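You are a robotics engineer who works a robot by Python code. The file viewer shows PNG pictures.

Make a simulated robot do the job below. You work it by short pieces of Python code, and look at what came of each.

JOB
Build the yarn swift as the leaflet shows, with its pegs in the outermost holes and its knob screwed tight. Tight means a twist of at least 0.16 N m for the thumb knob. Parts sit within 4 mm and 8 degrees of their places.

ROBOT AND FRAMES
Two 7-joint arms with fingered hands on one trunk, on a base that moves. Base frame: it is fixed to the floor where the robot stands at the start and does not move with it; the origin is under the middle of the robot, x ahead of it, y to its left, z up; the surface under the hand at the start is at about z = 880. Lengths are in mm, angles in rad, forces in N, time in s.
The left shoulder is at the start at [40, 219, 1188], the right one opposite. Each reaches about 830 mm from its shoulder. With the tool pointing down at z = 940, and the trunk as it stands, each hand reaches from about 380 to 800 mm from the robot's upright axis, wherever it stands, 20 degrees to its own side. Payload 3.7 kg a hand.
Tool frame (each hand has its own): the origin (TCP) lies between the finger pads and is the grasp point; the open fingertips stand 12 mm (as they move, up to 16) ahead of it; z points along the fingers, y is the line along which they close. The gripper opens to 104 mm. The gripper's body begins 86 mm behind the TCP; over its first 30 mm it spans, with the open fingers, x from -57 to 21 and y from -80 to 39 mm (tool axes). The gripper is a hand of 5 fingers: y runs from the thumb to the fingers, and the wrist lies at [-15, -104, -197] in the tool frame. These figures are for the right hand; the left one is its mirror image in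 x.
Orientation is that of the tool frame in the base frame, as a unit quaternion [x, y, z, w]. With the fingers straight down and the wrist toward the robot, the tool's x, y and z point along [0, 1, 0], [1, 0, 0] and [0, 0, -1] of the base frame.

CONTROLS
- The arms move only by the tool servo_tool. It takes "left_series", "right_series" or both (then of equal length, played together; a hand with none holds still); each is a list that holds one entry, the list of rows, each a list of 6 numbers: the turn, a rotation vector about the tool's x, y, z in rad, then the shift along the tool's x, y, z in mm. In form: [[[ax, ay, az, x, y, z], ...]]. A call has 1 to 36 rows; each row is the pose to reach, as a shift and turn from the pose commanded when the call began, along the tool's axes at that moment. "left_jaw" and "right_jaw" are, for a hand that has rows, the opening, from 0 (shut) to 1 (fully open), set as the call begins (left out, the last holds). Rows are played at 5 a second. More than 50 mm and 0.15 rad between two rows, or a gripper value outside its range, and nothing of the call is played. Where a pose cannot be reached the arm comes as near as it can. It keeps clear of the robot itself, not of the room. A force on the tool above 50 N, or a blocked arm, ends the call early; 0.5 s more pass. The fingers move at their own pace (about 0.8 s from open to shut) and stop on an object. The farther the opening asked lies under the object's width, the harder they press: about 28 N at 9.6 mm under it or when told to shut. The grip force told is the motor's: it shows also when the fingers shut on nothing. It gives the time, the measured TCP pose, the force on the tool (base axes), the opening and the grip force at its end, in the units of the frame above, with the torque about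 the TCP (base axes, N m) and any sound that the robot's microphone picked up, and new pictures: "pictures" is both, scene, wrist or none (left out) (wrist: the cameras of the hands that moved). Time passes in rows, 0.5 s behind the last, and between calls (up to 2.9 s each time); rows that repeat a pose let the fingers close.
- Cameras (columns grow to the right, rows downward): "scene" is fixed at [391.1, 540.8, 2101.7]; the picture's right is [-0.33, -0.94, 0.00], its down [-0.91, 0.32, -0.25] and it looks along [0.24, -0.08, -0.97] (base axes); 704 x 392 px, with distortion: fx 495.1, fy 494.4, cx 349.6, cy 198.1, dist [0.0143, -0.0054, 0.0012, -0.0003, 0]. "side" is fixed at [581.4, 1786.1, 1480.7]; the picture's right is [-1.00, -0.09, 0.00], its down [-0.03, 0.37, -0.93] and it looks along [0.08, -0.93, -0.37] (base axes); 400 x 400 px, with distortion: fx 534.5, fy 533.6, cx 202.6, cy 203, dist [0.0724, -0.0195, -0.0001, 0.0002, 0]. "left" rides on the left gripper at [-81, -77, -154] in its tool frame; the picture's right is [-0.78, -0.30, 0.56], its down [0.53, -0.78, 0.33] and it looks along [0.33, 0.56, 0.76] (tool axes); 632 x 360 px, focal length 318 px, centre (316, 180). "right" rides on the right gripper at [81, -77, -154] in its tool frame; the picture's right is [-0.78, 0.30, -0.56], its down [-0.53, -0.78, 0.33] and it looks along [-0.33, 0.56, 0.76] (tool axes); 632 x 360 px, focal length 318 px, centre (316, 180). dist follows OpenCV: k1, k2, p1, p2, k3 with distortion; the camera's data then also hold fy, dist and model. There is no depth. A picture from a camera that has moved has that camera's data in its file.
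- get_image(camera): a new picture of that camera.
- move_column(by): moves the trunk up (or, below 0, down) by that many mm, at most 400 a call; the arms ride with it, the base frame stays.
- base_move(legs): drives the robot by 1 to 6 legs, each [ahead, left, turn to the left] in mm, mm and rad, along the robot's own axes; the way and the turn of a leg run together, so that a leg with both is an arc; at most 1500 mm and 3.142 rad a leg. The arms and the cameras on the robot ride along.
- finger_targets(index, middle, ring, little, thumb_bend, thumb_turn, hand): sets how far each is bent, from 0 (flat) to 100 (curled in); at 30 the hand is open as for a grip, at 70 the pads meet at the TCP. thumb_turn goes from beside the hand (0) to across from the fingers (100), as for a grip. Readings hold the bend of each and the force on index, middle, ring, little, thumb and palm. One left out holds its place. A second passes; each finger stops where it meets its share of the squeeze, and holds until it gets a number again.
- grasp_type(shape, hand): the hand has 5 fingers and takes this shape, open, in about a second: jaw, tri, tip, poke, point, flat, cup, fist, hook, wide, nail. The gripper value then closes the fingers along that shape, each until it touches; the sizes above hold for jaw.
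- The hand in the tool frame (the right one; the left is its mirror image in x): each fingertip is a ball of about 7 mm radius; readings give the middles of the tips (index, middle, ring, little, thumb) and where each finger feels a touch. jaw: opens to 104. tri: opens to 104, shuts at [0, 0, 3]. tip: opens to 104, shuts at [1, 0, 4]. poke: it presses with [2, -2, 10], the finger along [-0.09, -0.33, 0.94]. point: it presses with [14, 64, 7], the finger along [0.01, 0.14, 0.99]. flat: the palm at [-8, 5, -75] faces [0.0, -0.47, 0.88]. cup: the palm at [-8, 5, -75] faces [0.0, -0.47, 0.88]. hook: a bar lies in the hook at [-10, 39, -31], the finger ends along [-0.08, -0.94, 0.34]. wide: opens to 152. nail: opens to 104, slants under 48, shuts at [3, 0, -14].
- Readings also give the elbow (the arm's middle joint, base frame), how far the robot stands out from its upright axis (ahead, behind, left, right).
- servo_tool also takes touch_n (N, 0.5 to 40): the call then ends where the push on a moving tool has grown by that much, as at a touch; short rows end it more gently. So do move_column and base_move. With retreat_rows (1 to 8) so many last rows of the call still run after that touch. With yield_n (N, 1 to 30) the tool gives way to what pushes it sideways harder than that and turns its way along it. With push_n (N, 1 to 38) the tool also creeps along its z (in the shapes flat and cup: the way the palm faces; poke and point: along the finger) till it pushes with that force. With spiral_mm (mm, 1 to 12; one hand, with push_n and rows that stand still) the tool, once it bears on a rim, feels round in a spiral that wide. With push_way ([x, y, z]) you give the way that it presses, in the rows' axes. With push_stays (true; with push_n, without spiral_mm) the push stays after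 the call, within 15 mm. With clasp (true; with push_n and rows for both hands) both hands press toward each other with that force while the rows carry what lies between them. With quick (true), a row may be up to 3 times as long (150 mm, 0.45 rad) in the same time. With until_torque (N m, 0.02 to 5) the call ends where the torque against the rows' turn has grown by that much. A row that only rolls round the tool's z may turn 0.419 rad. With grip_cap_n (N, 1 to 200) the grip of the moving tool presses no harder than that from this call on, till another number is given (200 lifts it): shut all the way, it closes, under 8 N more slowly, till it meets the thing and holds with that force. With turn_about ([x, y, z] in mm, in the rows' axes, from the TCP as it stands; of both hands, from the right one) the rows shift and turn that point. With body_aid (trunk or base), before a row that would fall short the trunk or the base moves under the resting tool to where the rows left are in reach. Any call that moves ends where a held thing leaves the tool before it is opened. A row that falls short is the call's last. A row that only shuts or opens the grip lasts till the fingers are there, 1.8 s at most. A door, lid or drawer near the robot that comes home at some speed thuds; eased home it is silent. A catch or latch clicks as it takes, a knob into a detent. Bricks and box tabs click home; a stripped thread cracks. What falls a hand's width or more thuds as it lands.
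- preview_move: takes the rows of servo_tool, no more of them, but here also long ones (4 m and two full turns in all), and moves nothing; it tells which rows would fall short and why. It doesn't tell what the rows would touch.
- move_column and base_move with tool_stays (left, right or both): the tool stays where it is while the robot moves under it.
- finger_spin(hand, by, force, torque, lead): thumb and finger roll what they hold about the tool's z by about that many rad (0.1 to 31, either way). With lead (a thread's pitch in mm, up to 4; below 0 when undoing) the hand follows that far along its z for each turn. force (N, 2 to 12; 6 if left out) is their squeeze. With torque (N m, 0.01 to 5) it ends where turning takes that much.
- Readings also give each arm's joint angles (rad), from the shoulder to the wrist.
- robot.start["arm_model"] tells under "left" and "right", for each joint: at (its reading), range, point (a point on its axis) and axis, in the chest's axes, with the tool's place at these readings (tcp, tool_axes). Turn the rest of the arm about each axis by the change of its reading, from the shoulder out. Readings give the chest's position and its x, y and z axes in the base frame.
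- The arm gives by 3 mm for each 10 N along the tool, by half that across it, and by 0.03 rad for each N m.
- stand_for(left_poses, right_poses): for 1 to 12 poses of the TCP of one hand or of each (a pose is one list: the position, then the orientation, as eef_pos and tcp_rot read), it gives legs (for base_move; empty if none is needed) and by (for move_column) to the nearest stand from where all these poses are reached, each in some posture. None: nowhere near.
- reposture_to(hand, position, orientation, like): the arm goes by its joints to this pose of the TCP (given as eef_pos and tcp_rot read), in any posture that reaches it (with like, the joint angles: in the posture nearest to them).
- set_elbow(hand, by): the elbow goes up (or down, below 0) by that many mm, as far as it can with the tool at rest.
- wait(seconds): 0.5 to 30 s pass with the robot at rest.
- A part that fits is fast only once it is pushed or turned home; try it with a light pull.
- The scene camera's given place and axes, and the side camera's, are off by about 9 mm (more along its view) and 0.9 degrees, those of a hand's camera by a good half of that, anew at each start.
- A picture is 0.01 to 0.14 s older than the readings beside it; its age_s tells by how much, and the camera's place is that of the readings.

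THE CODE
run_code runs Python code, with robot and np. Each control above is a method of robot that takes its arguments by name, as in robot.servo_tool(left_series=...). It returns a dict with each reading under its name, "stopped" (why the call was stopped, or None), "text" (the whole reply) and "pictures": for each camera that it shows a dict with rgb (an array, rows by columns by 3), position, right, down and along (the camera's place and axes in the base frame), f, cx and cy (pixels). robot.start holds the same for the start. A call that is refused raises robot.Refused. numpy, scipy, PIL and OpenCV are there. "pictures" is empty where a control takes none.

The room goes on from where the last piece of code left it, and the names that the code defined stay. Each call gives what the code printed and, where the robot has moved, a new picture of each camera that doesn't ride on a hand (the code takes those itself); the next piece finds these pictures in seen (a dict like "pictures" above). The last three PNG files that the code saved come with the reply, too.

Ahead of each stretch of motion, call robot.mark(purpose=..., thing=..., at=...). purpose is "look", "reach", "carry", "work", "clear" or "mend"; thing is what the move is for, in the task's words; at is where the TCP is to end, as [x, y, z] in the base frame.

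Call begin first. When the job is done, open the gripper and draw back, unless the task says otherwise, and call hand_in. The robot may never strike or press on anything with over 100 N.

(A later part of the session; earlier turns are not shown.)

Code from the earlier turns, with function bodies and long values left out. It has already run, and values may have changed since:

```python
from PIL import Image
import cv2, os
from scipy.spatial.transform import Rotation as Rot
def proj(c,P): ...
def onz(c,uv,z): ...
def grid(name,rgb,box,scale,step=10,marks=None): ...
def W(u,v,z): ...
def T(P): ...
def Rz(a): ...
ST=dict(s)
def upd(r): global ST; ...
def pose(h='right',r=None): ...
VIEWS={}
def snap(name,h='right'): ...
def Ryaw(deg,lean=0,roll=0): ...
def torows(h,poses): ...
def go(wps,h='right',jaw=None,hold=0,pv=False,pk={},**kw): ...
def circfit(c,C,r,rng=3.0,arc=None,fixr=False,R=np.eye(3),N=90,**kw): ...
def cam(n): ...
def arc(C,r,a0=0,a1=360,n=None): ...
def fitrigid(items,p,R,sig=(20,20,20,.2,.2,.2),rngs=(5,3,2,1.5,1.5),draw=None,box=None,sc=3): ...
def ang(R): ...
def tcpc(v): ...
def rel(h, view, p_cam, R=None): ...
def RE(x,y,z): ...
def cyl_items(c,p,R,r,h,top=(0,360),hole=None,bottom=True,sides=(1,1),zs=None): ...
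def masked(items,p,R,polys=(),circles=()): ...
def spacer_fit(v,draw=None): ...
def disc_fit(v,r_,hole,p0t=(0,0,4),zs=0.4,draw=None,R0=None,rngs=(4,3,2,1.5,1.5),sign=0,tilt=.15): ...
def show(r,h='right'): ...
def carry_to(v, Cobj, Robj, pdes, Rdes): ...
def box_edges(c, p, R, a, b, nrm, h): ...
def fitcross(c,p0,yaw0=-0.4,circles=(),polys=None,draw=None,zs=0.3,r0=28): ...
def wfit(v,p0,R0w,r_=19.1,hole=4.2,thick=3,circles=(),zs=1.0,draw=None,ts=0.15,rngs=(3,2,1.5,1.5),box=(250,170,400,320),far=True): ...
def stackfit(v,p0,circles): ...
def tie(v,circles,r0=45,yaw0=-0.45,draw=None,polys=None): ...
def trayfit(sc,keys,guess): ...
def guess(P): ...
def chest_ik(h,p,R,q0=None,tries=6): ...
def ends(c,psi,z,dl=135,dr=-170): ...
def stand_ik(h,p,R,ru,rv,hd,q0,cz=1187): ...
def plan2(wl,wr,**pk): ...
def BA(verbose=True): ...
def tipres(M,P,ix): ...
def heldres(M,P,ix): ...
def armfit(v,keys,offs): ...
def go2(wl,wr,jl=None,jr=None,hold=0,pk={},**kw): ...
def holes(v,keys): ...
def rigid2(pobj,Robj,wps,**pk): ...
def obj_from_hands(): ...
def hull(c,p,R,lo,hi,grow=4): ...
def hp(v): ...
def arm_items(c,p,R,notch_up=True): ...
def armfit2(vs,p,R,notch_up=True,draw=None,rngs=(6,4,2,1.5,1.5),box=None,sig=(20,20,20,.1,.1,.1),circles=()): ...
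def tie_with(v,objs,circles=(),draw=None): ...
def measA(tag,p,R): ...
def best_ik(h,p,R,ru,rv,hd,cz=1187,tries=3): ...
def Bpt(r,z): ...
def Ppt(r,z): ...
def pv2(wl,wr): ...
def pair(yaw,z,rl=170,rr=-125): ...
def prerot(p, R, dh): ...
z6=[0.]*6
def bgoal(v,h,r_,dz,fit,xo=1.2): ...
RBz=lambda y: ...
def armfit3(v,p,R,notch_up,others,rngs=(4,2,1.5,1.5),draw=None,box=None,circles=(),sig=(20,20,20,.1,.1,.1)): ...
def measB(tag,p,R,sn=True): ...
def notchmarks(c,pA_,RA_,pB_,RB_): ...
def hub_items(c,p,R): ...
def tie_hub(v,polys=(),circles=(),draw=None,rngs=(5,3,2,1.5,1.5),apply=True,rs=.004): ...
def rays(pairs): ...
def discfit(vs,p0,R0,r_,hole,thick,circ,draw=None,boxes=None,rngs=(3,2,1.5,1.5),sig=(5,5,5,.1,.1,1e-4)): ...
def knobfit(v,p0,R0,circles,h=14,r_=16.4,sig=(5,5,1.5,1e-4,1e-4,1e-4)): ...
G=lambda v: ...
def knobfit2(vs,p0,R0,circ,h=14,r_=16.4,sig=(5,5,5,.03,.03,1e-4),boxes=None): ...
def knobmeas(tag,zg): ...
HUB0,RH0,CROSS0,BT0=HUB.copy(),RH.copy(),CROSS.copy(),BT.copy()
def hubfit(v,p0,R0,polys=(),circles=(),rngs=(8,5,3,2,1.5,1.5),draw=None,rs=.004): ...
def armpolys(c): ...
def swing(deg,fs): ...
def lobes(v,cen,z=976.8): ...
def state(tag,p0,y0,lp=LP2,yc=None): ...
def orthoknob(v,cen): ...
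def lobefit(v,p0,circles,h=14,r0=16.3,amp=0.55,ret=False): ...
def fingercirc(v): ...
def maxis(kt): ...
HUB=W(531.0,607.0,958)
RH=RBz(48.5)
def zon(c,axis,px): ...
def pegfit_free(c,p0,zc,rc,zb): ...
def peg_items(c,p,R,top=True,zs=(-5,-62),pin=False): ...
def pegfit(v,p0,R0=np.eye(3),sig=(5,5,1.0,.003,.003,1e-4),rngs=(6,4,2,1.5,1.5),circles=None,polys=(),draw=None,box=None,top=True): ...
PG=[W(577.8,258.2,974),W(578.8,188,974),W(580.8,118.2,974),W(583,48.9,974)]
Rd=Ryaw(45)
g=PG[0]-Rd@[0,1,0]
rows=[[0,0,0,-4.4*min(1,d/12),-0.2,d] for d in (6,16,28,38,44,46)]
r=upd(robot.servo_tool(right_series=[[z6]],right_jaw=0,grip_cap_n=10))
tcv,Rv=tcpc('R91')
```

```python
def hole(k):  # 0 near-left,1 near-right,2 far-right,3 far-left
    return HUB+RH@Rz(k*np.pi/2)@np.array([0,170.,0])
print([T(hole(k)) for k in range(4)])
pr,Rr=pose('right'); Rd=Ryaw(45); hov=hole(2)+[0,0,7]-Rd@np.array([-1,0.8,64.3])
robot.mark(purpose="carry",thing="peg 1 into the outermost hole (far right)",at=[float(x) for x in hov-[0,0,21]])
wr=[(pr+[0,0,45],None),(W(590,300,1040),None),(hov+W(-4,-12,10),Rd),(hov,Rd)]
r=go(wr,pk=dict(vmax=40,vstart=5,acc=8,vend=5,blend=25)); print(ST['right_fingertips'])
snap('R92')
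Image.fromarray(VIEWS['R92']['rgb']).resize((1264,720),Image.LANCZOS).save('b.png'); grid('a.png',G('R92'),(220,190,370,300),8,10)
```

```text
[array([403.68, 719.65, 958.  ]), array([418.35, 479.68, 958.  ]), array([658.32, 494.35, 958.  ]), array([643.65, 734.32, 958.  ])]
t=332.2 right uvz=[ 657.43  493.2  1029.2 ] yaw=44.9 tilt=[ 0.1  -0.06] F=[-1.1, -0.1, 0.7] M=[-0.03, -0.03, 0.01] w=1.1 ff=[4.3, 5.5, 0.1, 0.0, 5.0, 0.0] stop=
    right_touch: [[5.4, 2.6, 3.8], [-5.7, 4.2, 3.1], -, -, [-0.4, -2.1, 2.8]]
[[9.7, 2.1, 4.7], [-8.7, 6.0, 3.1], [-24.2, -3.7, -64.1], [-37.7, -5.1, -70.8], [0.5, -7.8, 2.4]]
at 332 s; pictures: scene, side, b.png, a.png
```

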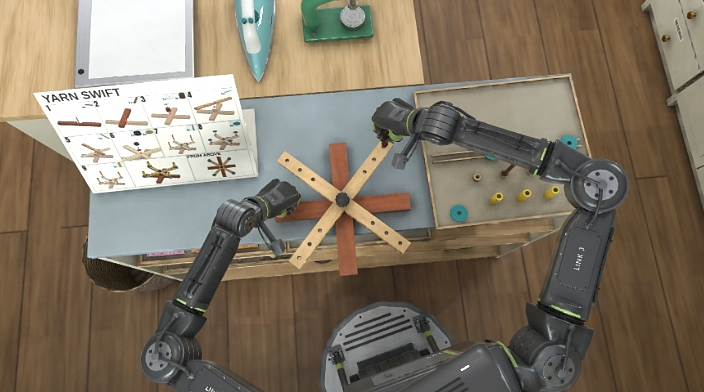

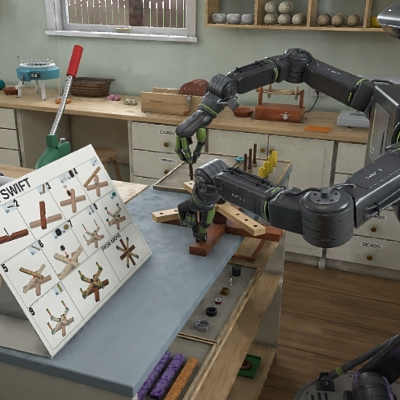

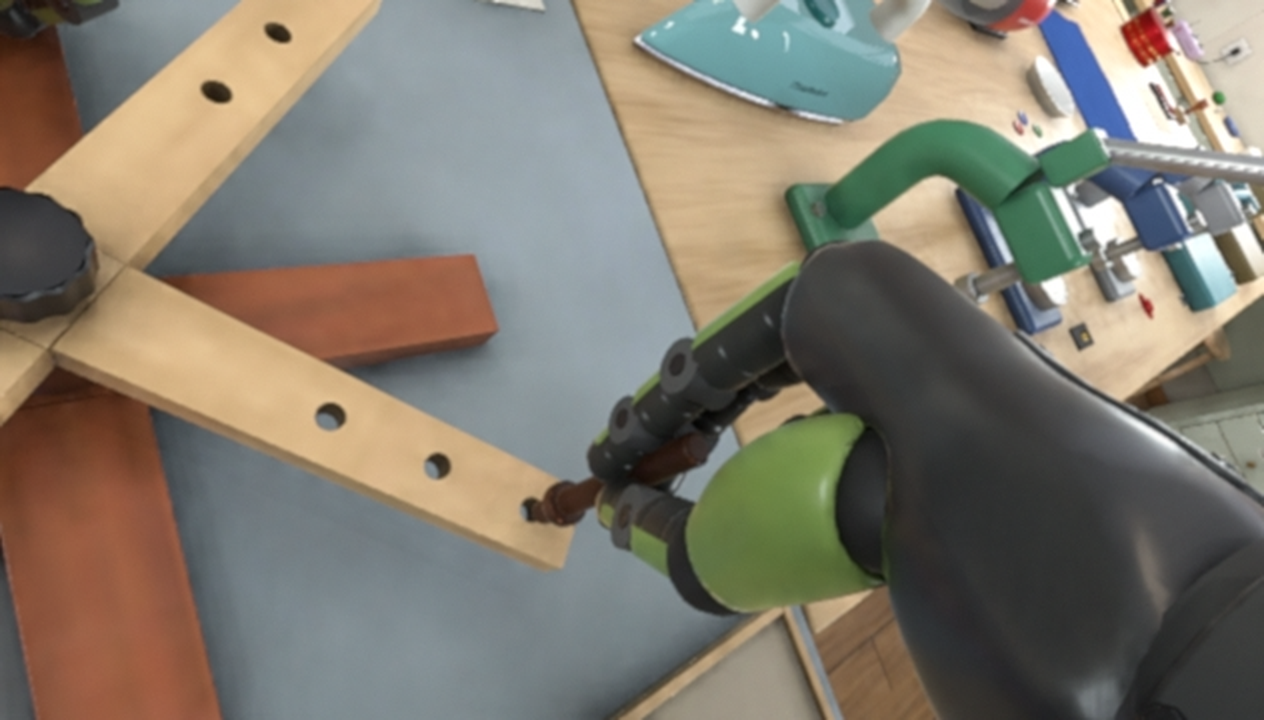

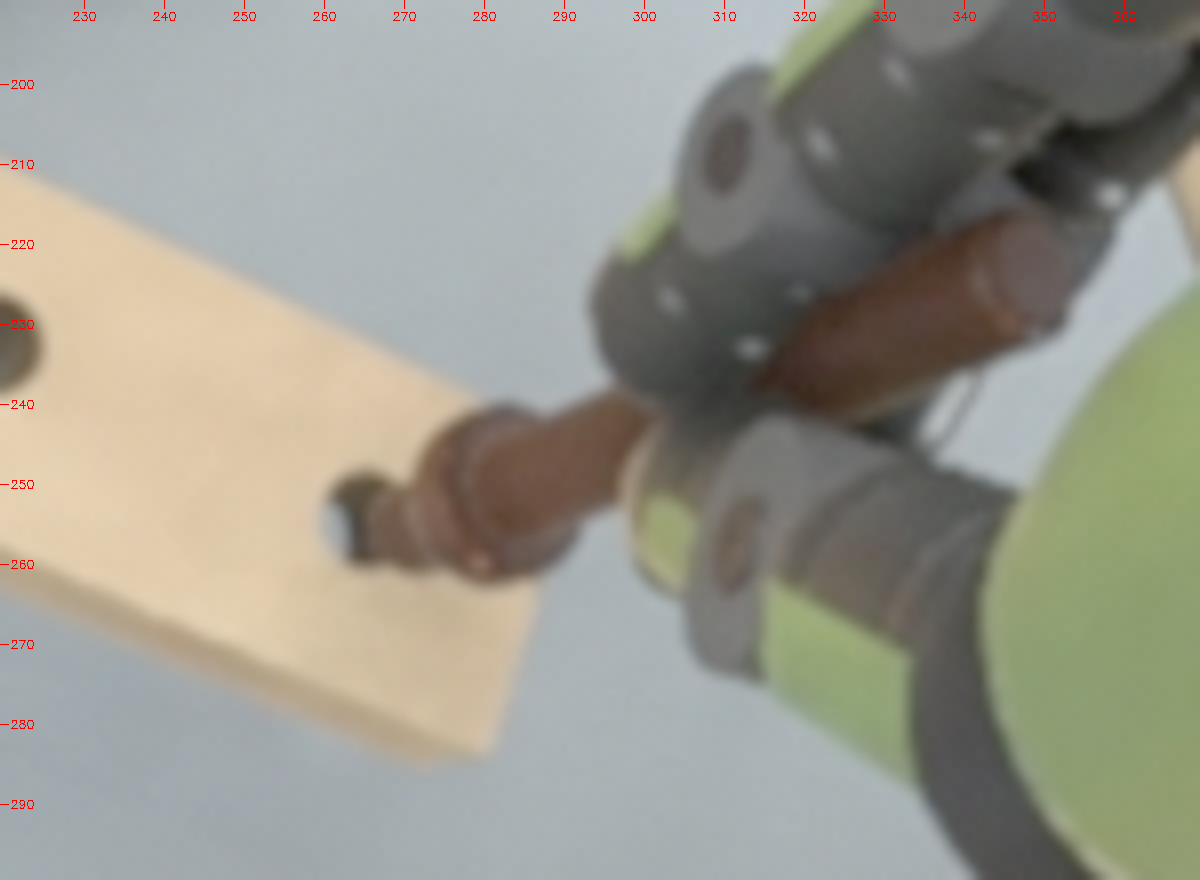

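```python
def heldpeg(v,ztop=-21.7,R0=None,p0=None,draw=None,zs=0.4,pin=True,rngs=(6,4,3,2,1.5,1.5)):
    c=cam(v); tcv,Rv=tcpc(v); st=VIEWS[v]['st']; q=proj(c,np.array(st['right_fingertips'])@Rv.T+tcv)
    if R0 is None: R0=np.eye(3)
    if p0 is None: p0=tcv+Rv@[-1,2,ztop]
    circ=[(q[0,0],q[0,1],15),(q[4,0],q[4,1],17)]
    for it in range(2):
        d=R0.T@(c['position']-p0); a=np.degrees(np.arctan2(d[1],d[0]))
        its=cyl_items(c,p0,R0,4.95,60,top=None,bottom=False,zs=(-3,-62))+[(c,arc((0,0,-71.7),7.9,a-85,a+85,n=24)),(c,arc((0,0,-68.3),7.9,a+85,a+125,n=6)),(c,arc((0,0,-68.3),7.9,a-125,a-85,n=6)),(c,arc((0,0,-0.7),4.65,a+100,a+260,n=20))]
        its=masked(its,p0,R0,circles=circ)
        p,R,sdv,er=fitrigid(its,p0,R0,sig=(5,5,zs,.1,.1,1e-4),rngs=rngs if it==0 else (2,1.5,1.5))
        zt=(Rv.T@(p-tcv))[2]; ray=(p-c['position']); ray/=ray@Rv[:,2]
        if it==0:
            # keep the known axial place
            e=p+R@[0,0,-72]; pn=p+ray*(ztop-zt); re=(e-c['position'])/np.linalg.norm(e-c['position']); b=re@(pn-c['position']); L=b+np.sqrt(b*b-(np.sum((pn-c['position'])**2)-72**2)); en=c['position']+re*L
            zax=(pn-en)/72; R0=Rot.from_rotvec(np.cross([0,0,1],zax)).as_matrix(); p0=pn; zs=0.1
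    if draw:
        mk=[proj(c,p+it_[1][0][::2]@R.T) for it_ in its]+[proj(c,p+arc((0,0,-86),4.0,a-90,a+90,n=7)[0]@R.T),proj(c,p+arc((0,0,0),3.5,n=8)[0]@R.T)]
        grid(draw,G(v),(240,195,370,290),9,10,marks=np.vstack(mk))
    print(v,'top',T(p),'tilt',ang(R)[:2],'end',T(p+R@[0,0,-86]),er,'tool top',Rv.T@(p-tcv),'at tips',Rv.T@(p+R@[0,0,-25]-tcv)); return p,R
def holefit(v,k,circles=(),polys=()):
    c=cam(v); tcv,Rv=tcpc(v); q=proj(c,[tcv+Rv@[0,0,z] for z in (-20,0,20,40,52,62)]+[HUB+[0,0,10],HUB+[0,0,19]])
    kr=c['f']*21/max(60,(HUB+[0,0,15]-c['position'])@c['along'])*1.25
    circ=[(a,b,r_) for (a,b),r_ in zip(q,(22,28,20,15,17,12,kr,kr))]+list(circles)
    ph,Rh=hubfit(v,HUB,RH,polys=polys,circles=circ,rngs=(8,5,3,2,1.5,1.5),rs=0.01)
    h=ph+Rh@Rz(k*np.pi/2)@np.array([0,170.,0]); print('hole',T(h)); return h,ph,Rh
h92,ph,Rh=holefit('R92',2)
pp,Rp=heldpeg('R92',draw='a.png')
```

```text
R92 hub [530.71 607.39 957.81] [-0.98  0.12 48.03] [0.06 0.08 0.2 ] [0.0, 0.18, -0.48, 0.03, -0.08, -0.05, 0.02, -0.09, -0.22, -0.19]
hole [657.09 493.73 960.71]
R92 top [ 658.56  494.9  1052.21] tilt [-1.93  0.02] end [659.24 492.08 966.26] [-0.17, 0.17, -0.02, -0.15, -0.03, -0.18] tool top [ -0.22   1.22 -21.69] at tips [-0.86  0.83  3.3 ]
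at 332 s; pictures: a.png
```

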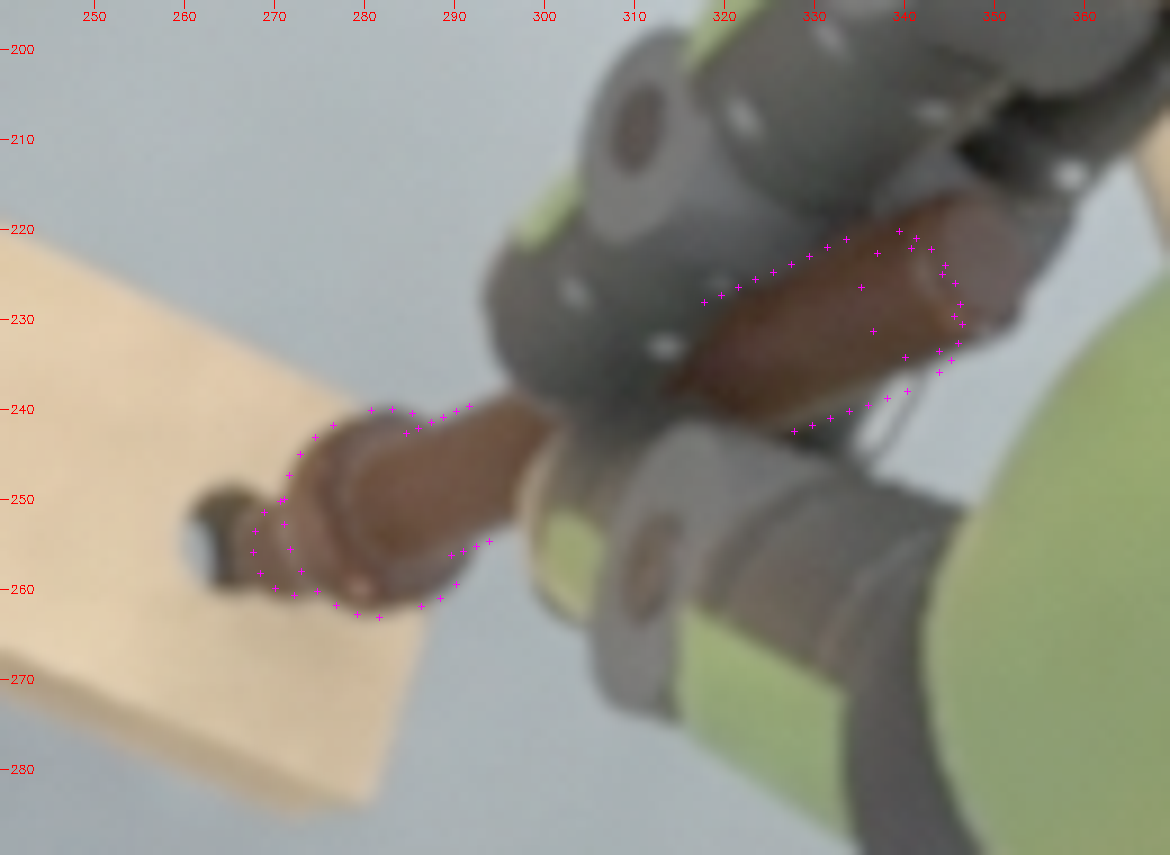

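```python
def pegmask(v):
    im=VIEWS[v]['rgb'].astype(float)+4; return (im[...,0]-0.5*(im[...,1]+im[...,2]))/im.sum(2)*3
def toppx(v):
    """far end of the reddish shaft above the fingers"""
    m=pegmask(v); g=VIEWS[v]['rgb'].astype(float).mean(2)
    M=((m>0.13)&(g<120)).astype(np.uint8); M[:, :316]=0; M[:,366:]=0; M[:200]=0; M[256:]=0
    n,lab,stt,cen=cv2.connectedComponentsWithStats(M); i=1+stt[1:,4].argmax(); ys,xs=np.nonzero(lab==i); P=np.c_[xs,ys].astype(float)
    u_=np.linalg.svd(P-P.mean(0))[2][0]; u_*=np.sign(u_[0]); t=(P-P.mean(0))@u_; tm=np.percentile(t,99.3)+0.4
    sel=(t>tm-14)&(t<tm-4); n_=np.array([-u_[1],u_[0]]); w=(P[sel]-P.mean(0))@n_
    return P.mean(0)+u_*(tm-6.3)+n_*0.5*(w.min()+w.max()),(lab==i)
def heldpeg(v,ztop=-21.7,draw=None,tp=None):
    c=cam(v); tcv,Rv=tcpc(v); st=VIEWS[v]['st']; q=proj(c,np.array(st['right_fingertips'])@Rv.T+tcv)
    if tp is None: tp=toppx(v)[0]
    pn=onz(c,tp,tcv[2]-ztop)
    circ=[(q[0,0],q[0,1],15),(q[4,0],q[4,1],17)]
    g=tcv+Rv@[0,2,3.3]; zax=(pn-g)/np.linalg.norm(pn-g); best=None
    R0=Rot.from_rotvec(np.cross([0,0,1],zax)).as_matrix()
    # collar: search round the prediction
    for R0 in (R0,np.eye(3)):
        p0=pn.copy()
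        d=R0.T@(c['position']-p0); a=np.degrees(np.arctan2(d[1],d[0]))
        its=cyl_items(c,p0,R0,4.95,60,top=None,bottom=False,zs=(-3,-62))+[(c,arc((0,0,-71.7),7.9,a-85,a+85,n=24)),(c,arc((0,0,-68.3),7.9,a+85,a+125,n=6)),(c,arc((0,0,-68.3),7.9,a-125,a-85,n=6))]
        its=masked(its,p0,R0,circles=circ)
        p,R,sdv,er=fitrigid(its,p0,R0,sig=(.15,.15,.1,.1,.1,1e-4),rngs=(8,5,3,2,1.5))
        sc=sum(abs(e) if e is not None else 2 for e in er)
        if best is None or sc<best[0]: best=(sc,p,R,er,its)
    _,p,R,er,its=best
    if draw:
        d=R.T@(c['position']-p); a=np.degrees(np.arctan2(d[1],d[0]))
        mk=[proj(c,p+it_[1][0][::2]@R.T) for it_ in its]+[proj(c,p+arc((0,0,-85.3),4.6,a-90,a+90,n=7)[0]@R.T),proj(c,p+arc((0,0,0),3.5,n=8)[0]@R.T)]
        grid(draw,G(v),(240,195,370,290),9,10,marks=np.vstack(mk))
    print(v,'px',tp.round(1),'top',T(p),'tilt',ang(R)[:2],'end',T(p+R@[0,0,-86]),er,'tool top',Rv.T@(p-tcv),'at tips',Rv.T@(p+R@[0,0,-25]-tcv)); return p,R
for v in ('R90','R91'): print(v,toppx(v)[0])
pp,Rp=heldpeg('R91'); pp,Rp=heldpeg('R92',draw='a.png')
c=cam('R92')
for z in (958,959.5,961):
    Ch,rh,e,n=circfit(c,np.r_[h92[:2],z]+(h92-c['position'])*[1,1,0]*(h92[2]-z)/(c['position'][2]-h92[2]),4.9,rng=2,arc=[(20,215)],fixr=True); print(z,T(Ch),e,n)
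ph,Rh=hubfit('R92',HUB,RH,circles=[(10,130,55),(280,250,25),(310,250,25)],rs=0.001)
```

```text
R90 [341.88 249.81]
R91 [348.21 237.34]
R91 px [348.2 237.3] top [582.62 251.36 972.41] tilt [16.78 -4.15] end [582.18 276.89 890.28] [0.44, -0.23, 0.04, -0.66, 0.16] tool top [ -6.66  -0.88 -21.72] at tips [-1.28  4.31  2.14]
R92 px [346.9 221.9] top [ 664.65  495.98 1052.23] tilt [-1.58  5.29] end [657.54 491.74 966.63] [-0.76, -0.34, -0.04, -0.29] tool top [ -3.75   6.3  -21.71] at tips [-3.09  4.    3.18]
958 [658.29 494.01 958.  ] 0.20391074470071469 46
959.5 [657.52 494.   959.5 ] 0.17328911267324756 45
961 [656.77 493.99 961.  ] 0.1732350226950359 45
R92 hub [531.1  607.47 957.61] [-0.13  0.11 48.14] [0.05 0.07 0.15] [0.58, -0.31, -0.15, -0.07, 0.02, 0.16, -0.15, -0.2, -0.29]
at 332 s; pictures: a.png
```

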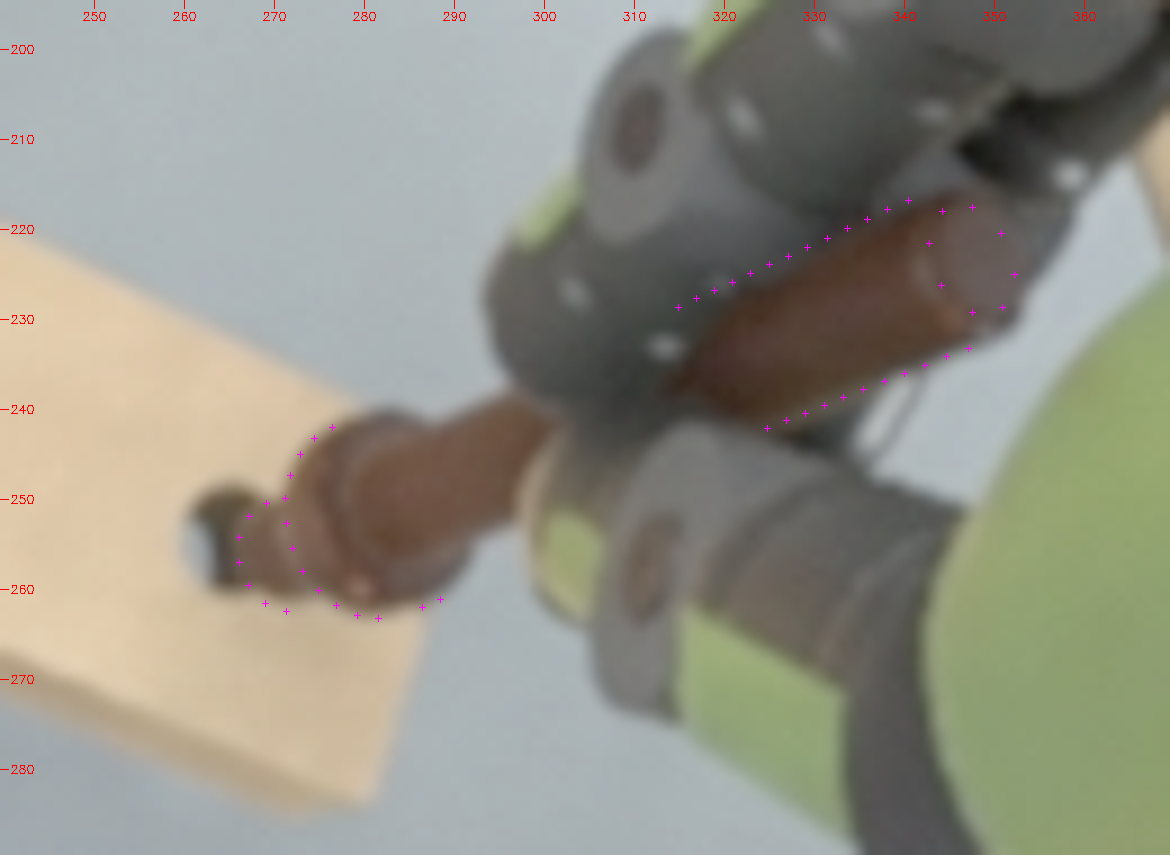

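```python
pp,Rp=heldpeg('R92',ztop=-24.8,tp=np.array([347.3,223.0]))
def align_peg(v,pp,Rp,h,dz,frac=1.0):
    """goal for the TCP reading so that the peg stands upright with its end dz above h"""
    tcv,Rv=tcpc(v); end=pp+Rp@[0,0,-86]; D=Rot.from_rotvec(frac*Rot.align_vectors([[0,0,1]],[Rp[:,2]])[0].as_rotvec()).as_matrix()
    g=h+[0,0,dz]+D@(tcv-end); return rel('right',v,g),D@VIEWS[v]['Rt']
h=W(658.1,494.0,958.3)
g,Rg=align_peg('R92',pp,Rp,h,3.0); print(T(g),T(pose('right')[0]))
r=go([(g,Rg)],pk=dict(vmax=5,wmax=0.04,vstart=4,vend=3))
snap('R93'); pp,Rp=heldpeg('R93',ztop=-24.8,draw='a.png')
h93,ph,Rh=holefit('R93',2)
ph,Rh=hubfit('R93',HUB,RH,circles=[(10,130,55),(280,250,25),(310,250,25)],rs=0.001); print(T(ph+Rh@[0,-170,0]))
```

```text
R92 px [347.3 223. ] top [ 661.85  495.98 1055.31] tilt [-1.76  4.23] end [656.33 491.88 969.58] [-0.52, 0.02, -0.09, -0.42, -0.15] tool top [ -1.78   4.3  -24.79] at tips [-1.42  2.37  0.13]
[ 655.28  492.41 1020.91] [ 657.43  493.2  1029.2 ]
t=333.2 right uvz=[ 655.71  493.07 1021.2 ] yaw=44.8 tilt=[-4.43 -0.37] F=[0.8, 0.2, 0.6] M=[0.0, 0.01, -0.01] w=1.1 ff=[4.3, 5.6, 0.1, 0.1, 5.1, 0.0] stop=
    right_touch: [[5.0, 1.6, 3.7], [-5.1, 3.5, 3.2], -, -, [0.0, -2.3, 2.8]]
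R93 px [346.  222.3] top [ 658.41  494.82 1047.24] tilt [-0.15 -0.24] end [658.82 494.69 961.24] [-0.64, -0.63, -0.17, -0.4, -0.22] tool top [ -1.21   4.22 -24.53] at tips [-1.1   2.36  0.4 ]
R93 hub [530.57 607.19 957.3 ] [-0.89  0.07 48.14] [0.05 0.08 0.19] [0.44, 0.02, -0.57, 0.08, -0.17, -0.15, 0.16, -0.03, -0.16, -0.28, -0.32]
hole [657.16 493.76 959.94]
R93 hub [530.88 607.27 957.32] [-0.21  0.13 48.24] [0.04 0.07 0.14] [0.63, 0.1, -0.51, -0.18, -0.16, -0.09, 0.01, 0.17, -0.09, -0.2, -0.36]
[657.69 494.05 957.93]
at 333 s; pictures: scene, side, a.png
```

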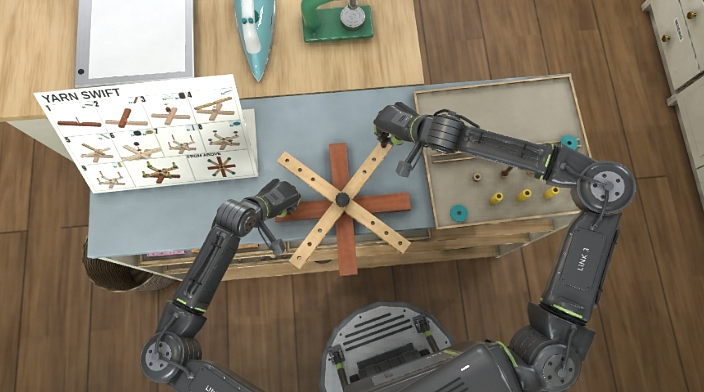

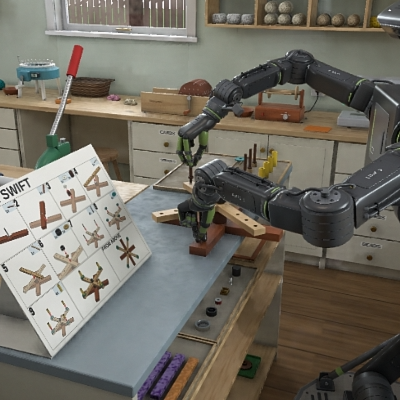

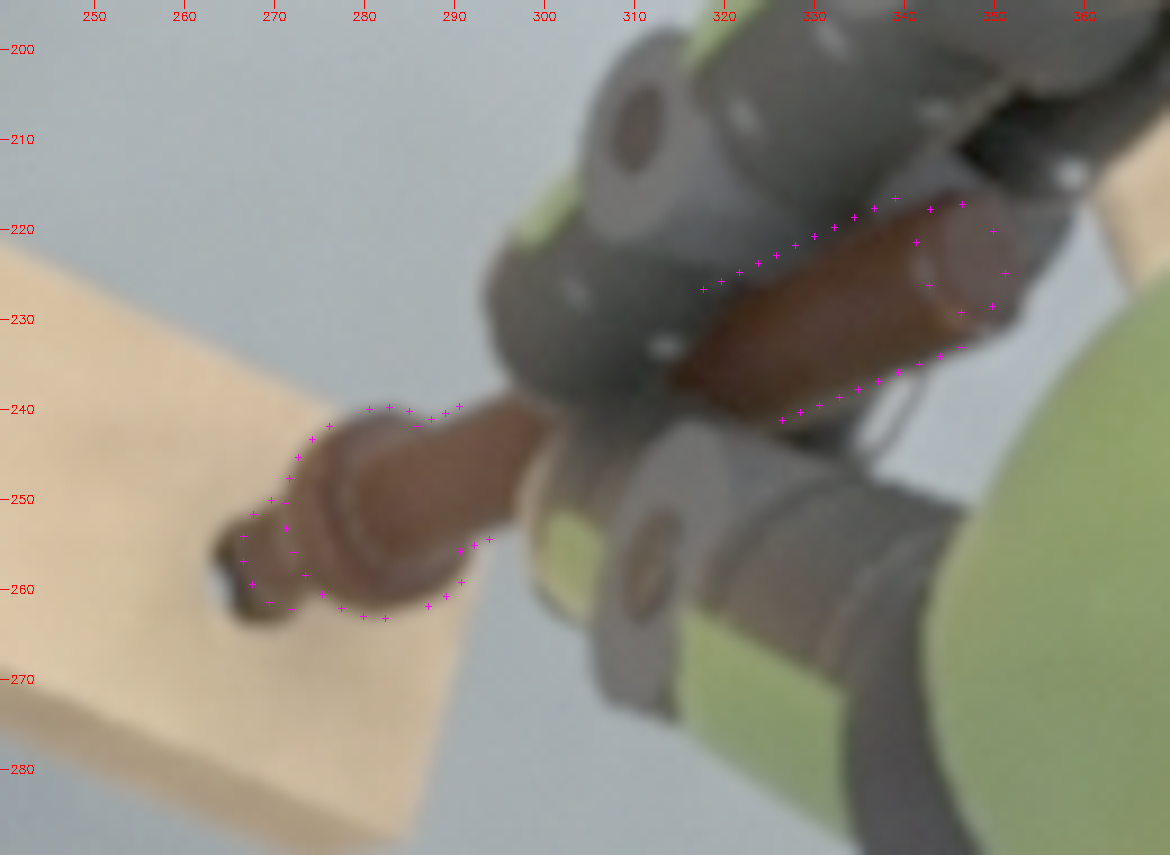

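```python
pr,Rr=pose('right'); d=W(-1.0,-0.85,0)
r=go([(pr+d+[0,0,-1],None),(pr+d+[0,0,-18.5],None)],pk=dict(vmax=3,vstart=1.5,vend=2,acc=1,blend=0.3),touch_n=3); show(r,'left')
snap('R94'); pp,Rp=heldpeg('R94',ztop=-24.8,draw='a.png')
ph,Rh=hubfit('R94',HUB,RH,circles=[(10,130,55),(280,250,25),(310,250,25)],rs=0.001); print(T(ph+Rh@[0,-170,0]))
```

```text
t=335.0 right uvz=[ 655.52  491.78 1002.3 ] yaw=44.9 tilt=[-4.44 -0.37] F=[-0.3, 1.0, 0.3] M=[0.01, 0.0, 0.01] w=1.1 ff=[4.4, 5.6, 0.1, 0.0, 5.1, 0.1] stop=
    right_touch: [[5.2, 1.8, 3.6], [-5.2, 4.4, 3.0], -, -, [1.0, -1.7, 2.3]]
t=335.0 left uvz=[532.23 740.8  909.5 ] yaw=-49.9 tilt=[-0.33  0.4 ] F=[1.0, -0.7, 8.9] M=[0.03, 0.0, 0.03] w=0.0 ff=[11.2, 0.0, 0.1, 0.1, 0.0, 0.0] stop=
    left_touch: [[-3.1, -4.2, 3.7], -, -, -, -]
R94 px [345.5 222.6] top [ 658.04  493.93 1028.03] tilt [-0.16 -0.52] end [658.86 493.88 942.03] [-0.7, -0.49, -0.04, -0.29, -0.11] tool top [ -0.94   3.89 -24.56] at tips [-0.92  2.15  0.38]
R94 hub [531.12 606.87 956.66] [-0.15  0.08 48.15] [0.04 0.07 0.13] [0.1, -0.52, -0.06, -0.21, -0.12, 0.09, 0.16, -0.32, -0.25]
[657.75 493.45 957.11]
at 335 s; pictures: scene, side, a.png
```

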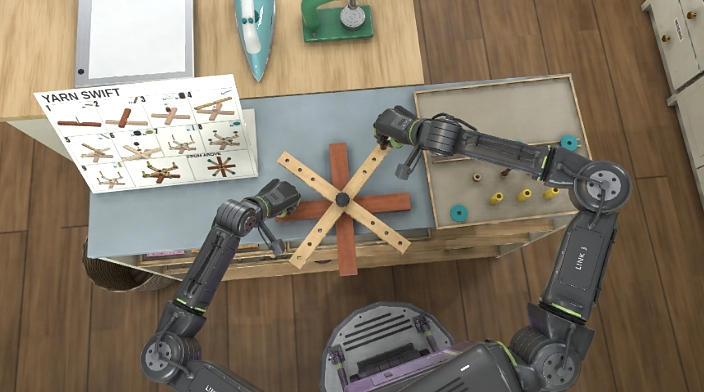

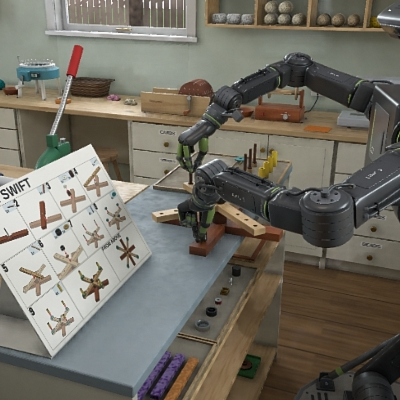

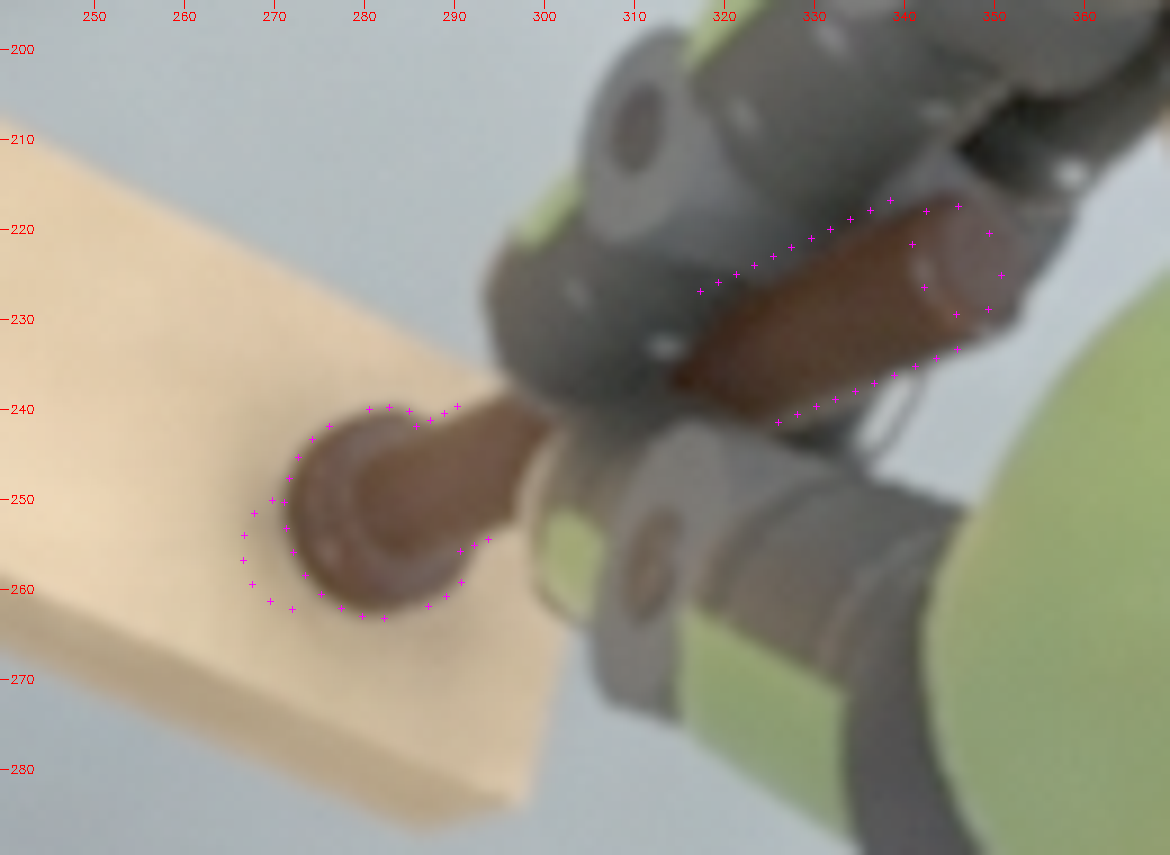

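```python
robot.mark(purpose="work",thing="peg 1 pressed home",at=[float(x) for x in pose('right')[0]-[0,0,2]])
pr,Rr=pose('right'); dn=Rr.T@np.array([0,0,-1.])
r=upd(robot.servo_tool(right_series=[[[0,0,0,*[float(x) for x in dn*d]] for d in (1,2,3,4,5,6)]],touch_n=5)); show(r); print([l for l in r['text'].split('\n') if 'sound' in l])
snap('R95'); pp,Rp=heldpeg('R95',ztop=-24.8,draw='a.png')
ph,Rh=hubfit('R95',HUB,RH,circles=[(10,130,55),(280,250,25),(310,250,25)],rs=0.01); print(T(ph+Rh@[0,-170,0]))
```

```text
t=336.4 right uvz=[656.37 490.45 996.6 ] yaw=44.9 tilt=[-4.38 -0.27] F=[0.5, 0.1, 0.7] M=[0.0, -0.01, 0.0] w=1.1 ff=[4.3, 5.5, 0.0, 0.1, 5.2, 0.0] stop=
    right_touch: [[4.7, 1.7, 3.5], [-5.2, 3.9, 2.9], -, -, [-0.3, -1.8, 2.2]]
[]
R95 px [346.1 223.4] top [ 657.4   493.14 1021.24] tilt [ 0.35 -0.46] end [657.94 493.83 935.25] [-0.54, -0.05, -0.04, -0.24, -0.17] tool top [ -1.3    3.77 -24.57] at tips [-1.13  2.19  0.38]
R95 hub [530.76 607.23 956.75] [ 1.75  0.06 47.75] [0.05 0.08 0.17] [0.1, -0.6, 0.05, -0.21, -0.33, 0.21, 0.0, -0.33, -0.17]
[656.54 492.98 951.56]
at 336 s; pictures: scene, side, a.png
```

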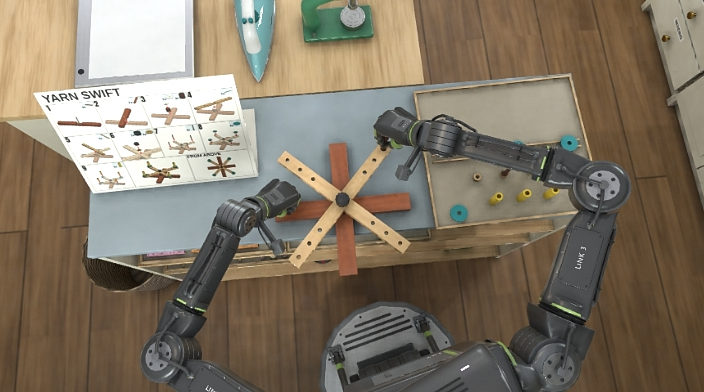

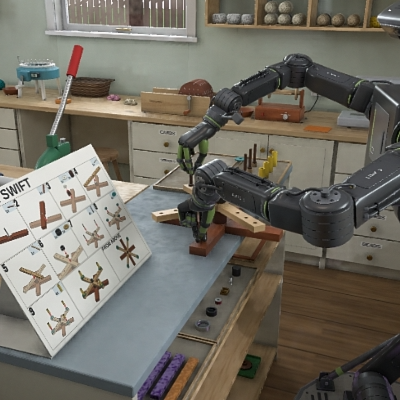

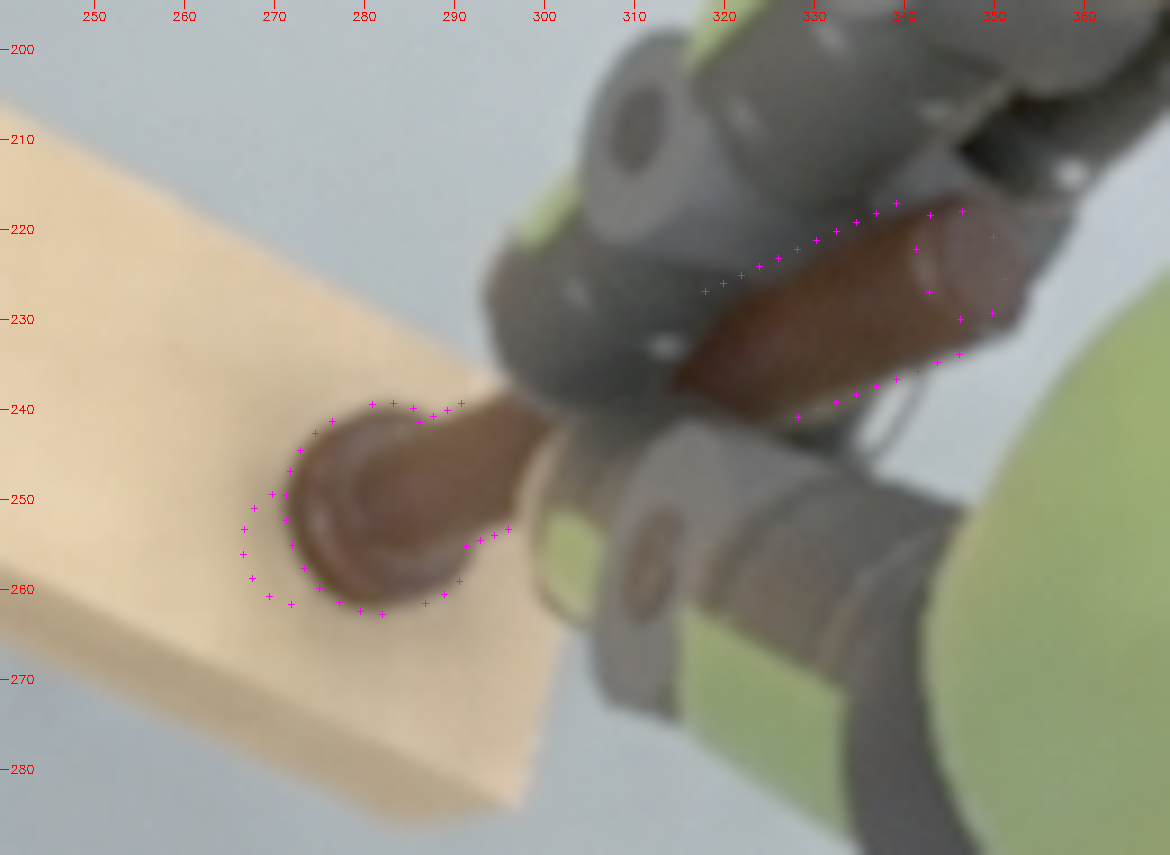

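```python
pr,Rr=pose('right')
robot.mark(purpose="clear",thing="peg 1",at=[float(x) for x in pr+[0,0,52]])
r=go([(pr+[0,0,5],None)],pk=dict(vmax=3,vstart=2.5,vend=2.5))
pr,Rr=pose('right')
ps=[(pr,Rr),(pr,Rr)]+[(pr+[0,0,d],Rr) for d in (8,24,46)]
r=upd(robot.servo_tool(right_series=[torows('right',ps)],right_jaw=0.25)); show(r)
snap('R96'); ph,Rh=hubfit('R96',HUB,RH,circles=[(10,150,55),(255,258,22),(285,250,25),(310,250,25)],rs=0.01); h=ph+Rh@[0,-170,0]; print(T(h))
pp,Rp=pegfit('R96',h+[0,0,72],sig=(3,3,.3,.05,.05,1e-4),draw='a.png'); print('collar',T(pp+Rp@[0,0,-72]))
```

```text
t=337.4 right uvz=[ 656.73  491.47 1000.4 ] yaw=45.0 tilt=[-4.44 -0.38] F=[-0.2, -0.6, 0.7] M=[-0.03, 0.02, 0.01] w=1.1 ff=[4.5, 5.5, 0.0, 0.1, 5.1, 0.0] stop=
    right_touch: [[5.0, 2.7, 4.3], [-4.9, 3.3, 2.6], -, -, [0.1, -2.3, 2.5]]
t=339.7 right uvz=[ 654.87  490.69 1047.5 ] yaw=44.9 tilt=[-4.44 -0.37] F=[0.5, -0.8, -0.8] M=[-0.01, 0.01, -0.02] w=28.3 ff=[0.0, 0.1, 0.0, 0.0, 0.0, 0.0] stop=
R96 hub [530.09 607.09 956.38] [-0.91  0.03 51.34] [0.07 0.09 0.21] [0.17, -0.51, 0.06, 0.87, -0.09, -0.23, 0.02, -0.04, -0.01, -0.29, -0.23, -0.31]
[662.82 500.91 959.07]
R96 peg top [ 662.06  501.   1030.72] tilt [-0.  -0.9] end [663.37 501.33 944.73] [0.27 0.1  0.3  0.13 0.17] [-0.55, 0.62, 0.03, -0.06] tool [ 0.52  9.73 18.42]
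collar [663.16 501.28 958.73]
at 340 s; pictures: scene, side, a.png
```

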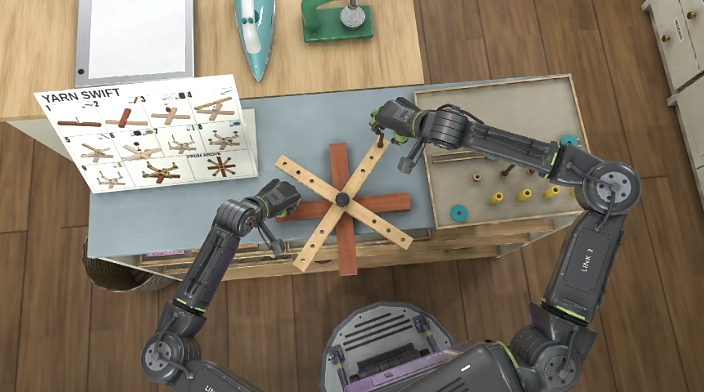

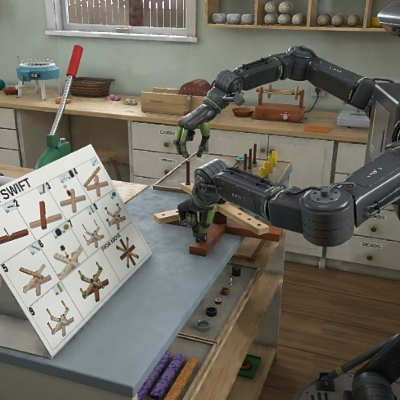

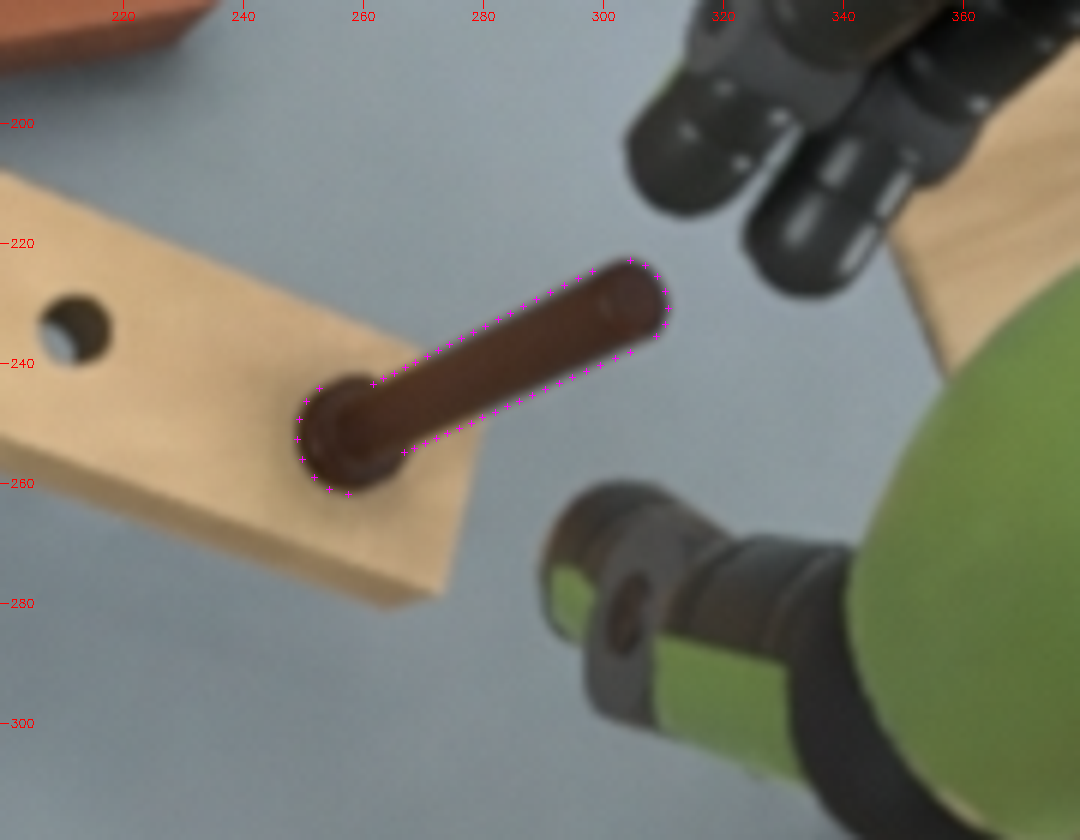

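```python
snap('L96','left')
for v,p0,y0 in (('L74',HUB0+[0,0,-2],44.6),('L88',HUB+[0,0,-2],48.4),('L96',HUB+[0,0,-2],51.4)):
    p,R=hubfit(v,p0+W(-1,-1,0),RBz(y0),polys=[[(200,0),(365,0),(365,30),(330,55),(240,45)]],rs=0.03); print('   near-left z',(p+R@[0,170,0])[2].round(2),T(tcpc(v)[0]))
Image.fromarray(VIEWS['L96']['rgb']).resize((1264,720),Image.LANCZOS).save('a.png')
```

```text
L74 hub [529.01 613.41 955.54] [-0.22  0.04 44.54] [0.04 0.03 0.1 ] [-0.06, 0.06, -0.31, 0.03, 0.17, 0.06, -0.04, -0.05, 0.01, 0.32, 0.16]
   near-left z 954.88 [532.31 741.19 911.27]
L88 hub [530.06 606.05 955.79] [-0.26 -0.29 48.52] [0.05 0.05 0.12] [-0.06, 0.06, 0.04, 0.21, 0.21, -0.12, 0.07, 0.46, -0.06]
   near-left z 955.01 [533.02 740.2  908.28]
L96 hub [530.59 607.82 956.39] [-0.36 -0.29 52.03] [0.05 0.05 0.11] [-0.02, -0.04, 0.03, 0.04, 0.17, -0.3, -0.14, 0.09, 0.33, -0.07]
   near-left z 955.33 [533.79 742.07 908.62]
at 340 s; pictures: a.png
```

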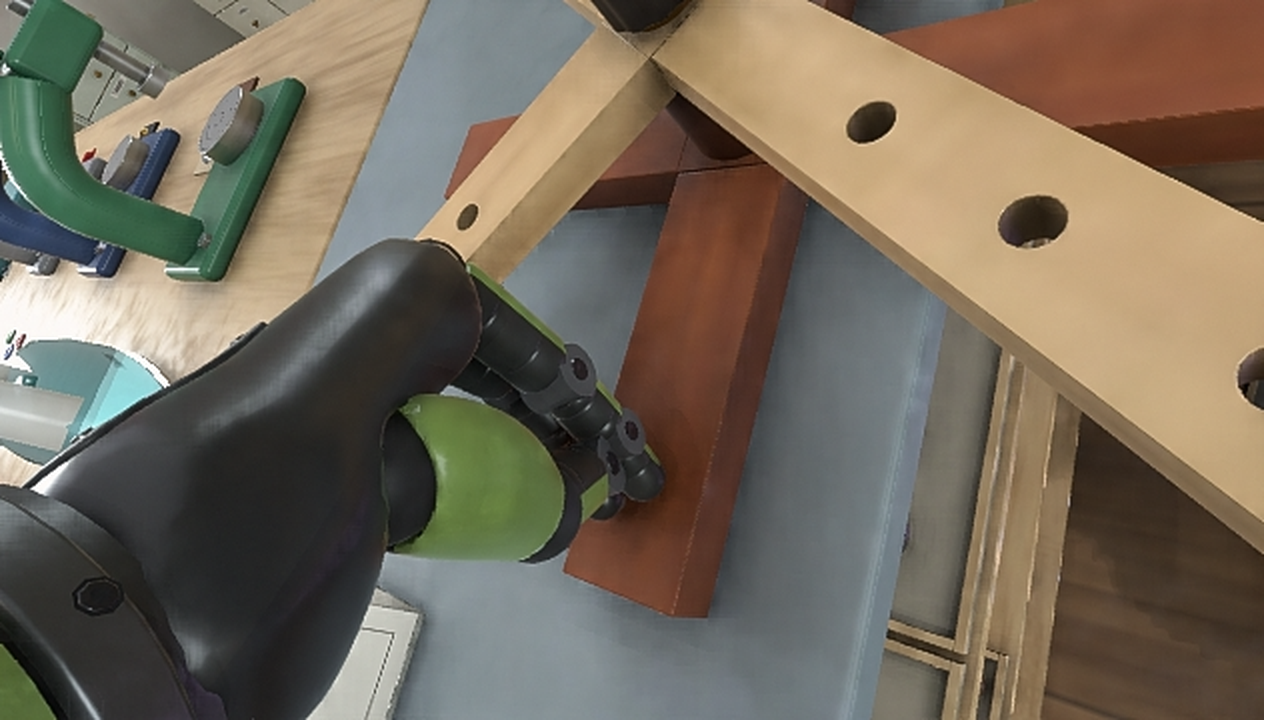

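```python
RH=RBz(51.7)
GP=np.array([-1.3,2.3])   # where a peg sits in the three-finger grip (tool x,y)
def over_peg(i,yaw):
    Rd=Ryaw(yaw); return PG[i]-Rd@[GP[0],GP[1],0]+[0,0,21],Rd
g,Rd=over_peg(1,50); pr,Rr=pose('right'); pl,Rl=pose('left')
robot.mark(purpose="reach",thing="peg 2",at=[float(x) for x in g-[0,0,45]])
wr=[(pr+W(-8,-40,8),None),(g+W(6,45,30),Rd),(g,Rd)]
wl=[(pl+[0,0,75],None),(W(481,873,1046),Ryaw(-50))]
rl,rr=plan2(wl,wr,vmax=46); t=robot.preview_move(left_series=[rl],right_series=[rr])['text']; print(t[:100]); assert t.startswith('every row')
r=go2(wl,wr,jr=0.25,pk=dict(vmax=46))
snap('R97'); snap('L97','left')
pp,Rp=pegfit('R97',PG[1],draw='a.png',sig=(5,5,.05,.003,.003,1e-4)); print(T(tcpc('R97')[0]),T(ST['right_eef_pos']))
Image.fromarray(VIEWS['L97']['rgb']).resize((1264,720),Image.LANCZOS).save('b.png')
```

```text
every row is in reach
left fingertips at the last pose, as now bent (base frame): [[673.0, 732.0, 10
t=342.3 left uvz=[ 480.73  873.3  1044.4 ] yaw=-49.7 tilt=[0.11 0.03] F=[-1.1, -0.1, -0.4] M=[0.0, -0.03, 0.03] w=0.0 ff=[0.0, 0.0, 0.1, 0.0, 0.0, 0.1] stop=
t=342.3 right uvz=[576.5  186.64 994.6 ] yaw=50.2 tilt=[ 0.05 -0.15] F=[0.5, -0.3, 0.1] M=[-0.01, 0.0, 0.01] w=28.3 ff=[0.0, 0.0, 0.0, 0.1, 0.1, 0.0] stop=
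R97 peg top [579.04 188.12 973.99] tilt [-0.19 -0.27] end [579.5  187.94 887.99] [0.15 0.08 0.05 0.11 0.13] [-0.8, 0.24, -0.16, -0.46] tool [-2.16  1.15 20.59]
[576.59 188.71 994.57] [576.5  186.64 994.6 ]
at 342 s; pictures: scene, side, a.png, b.png
```

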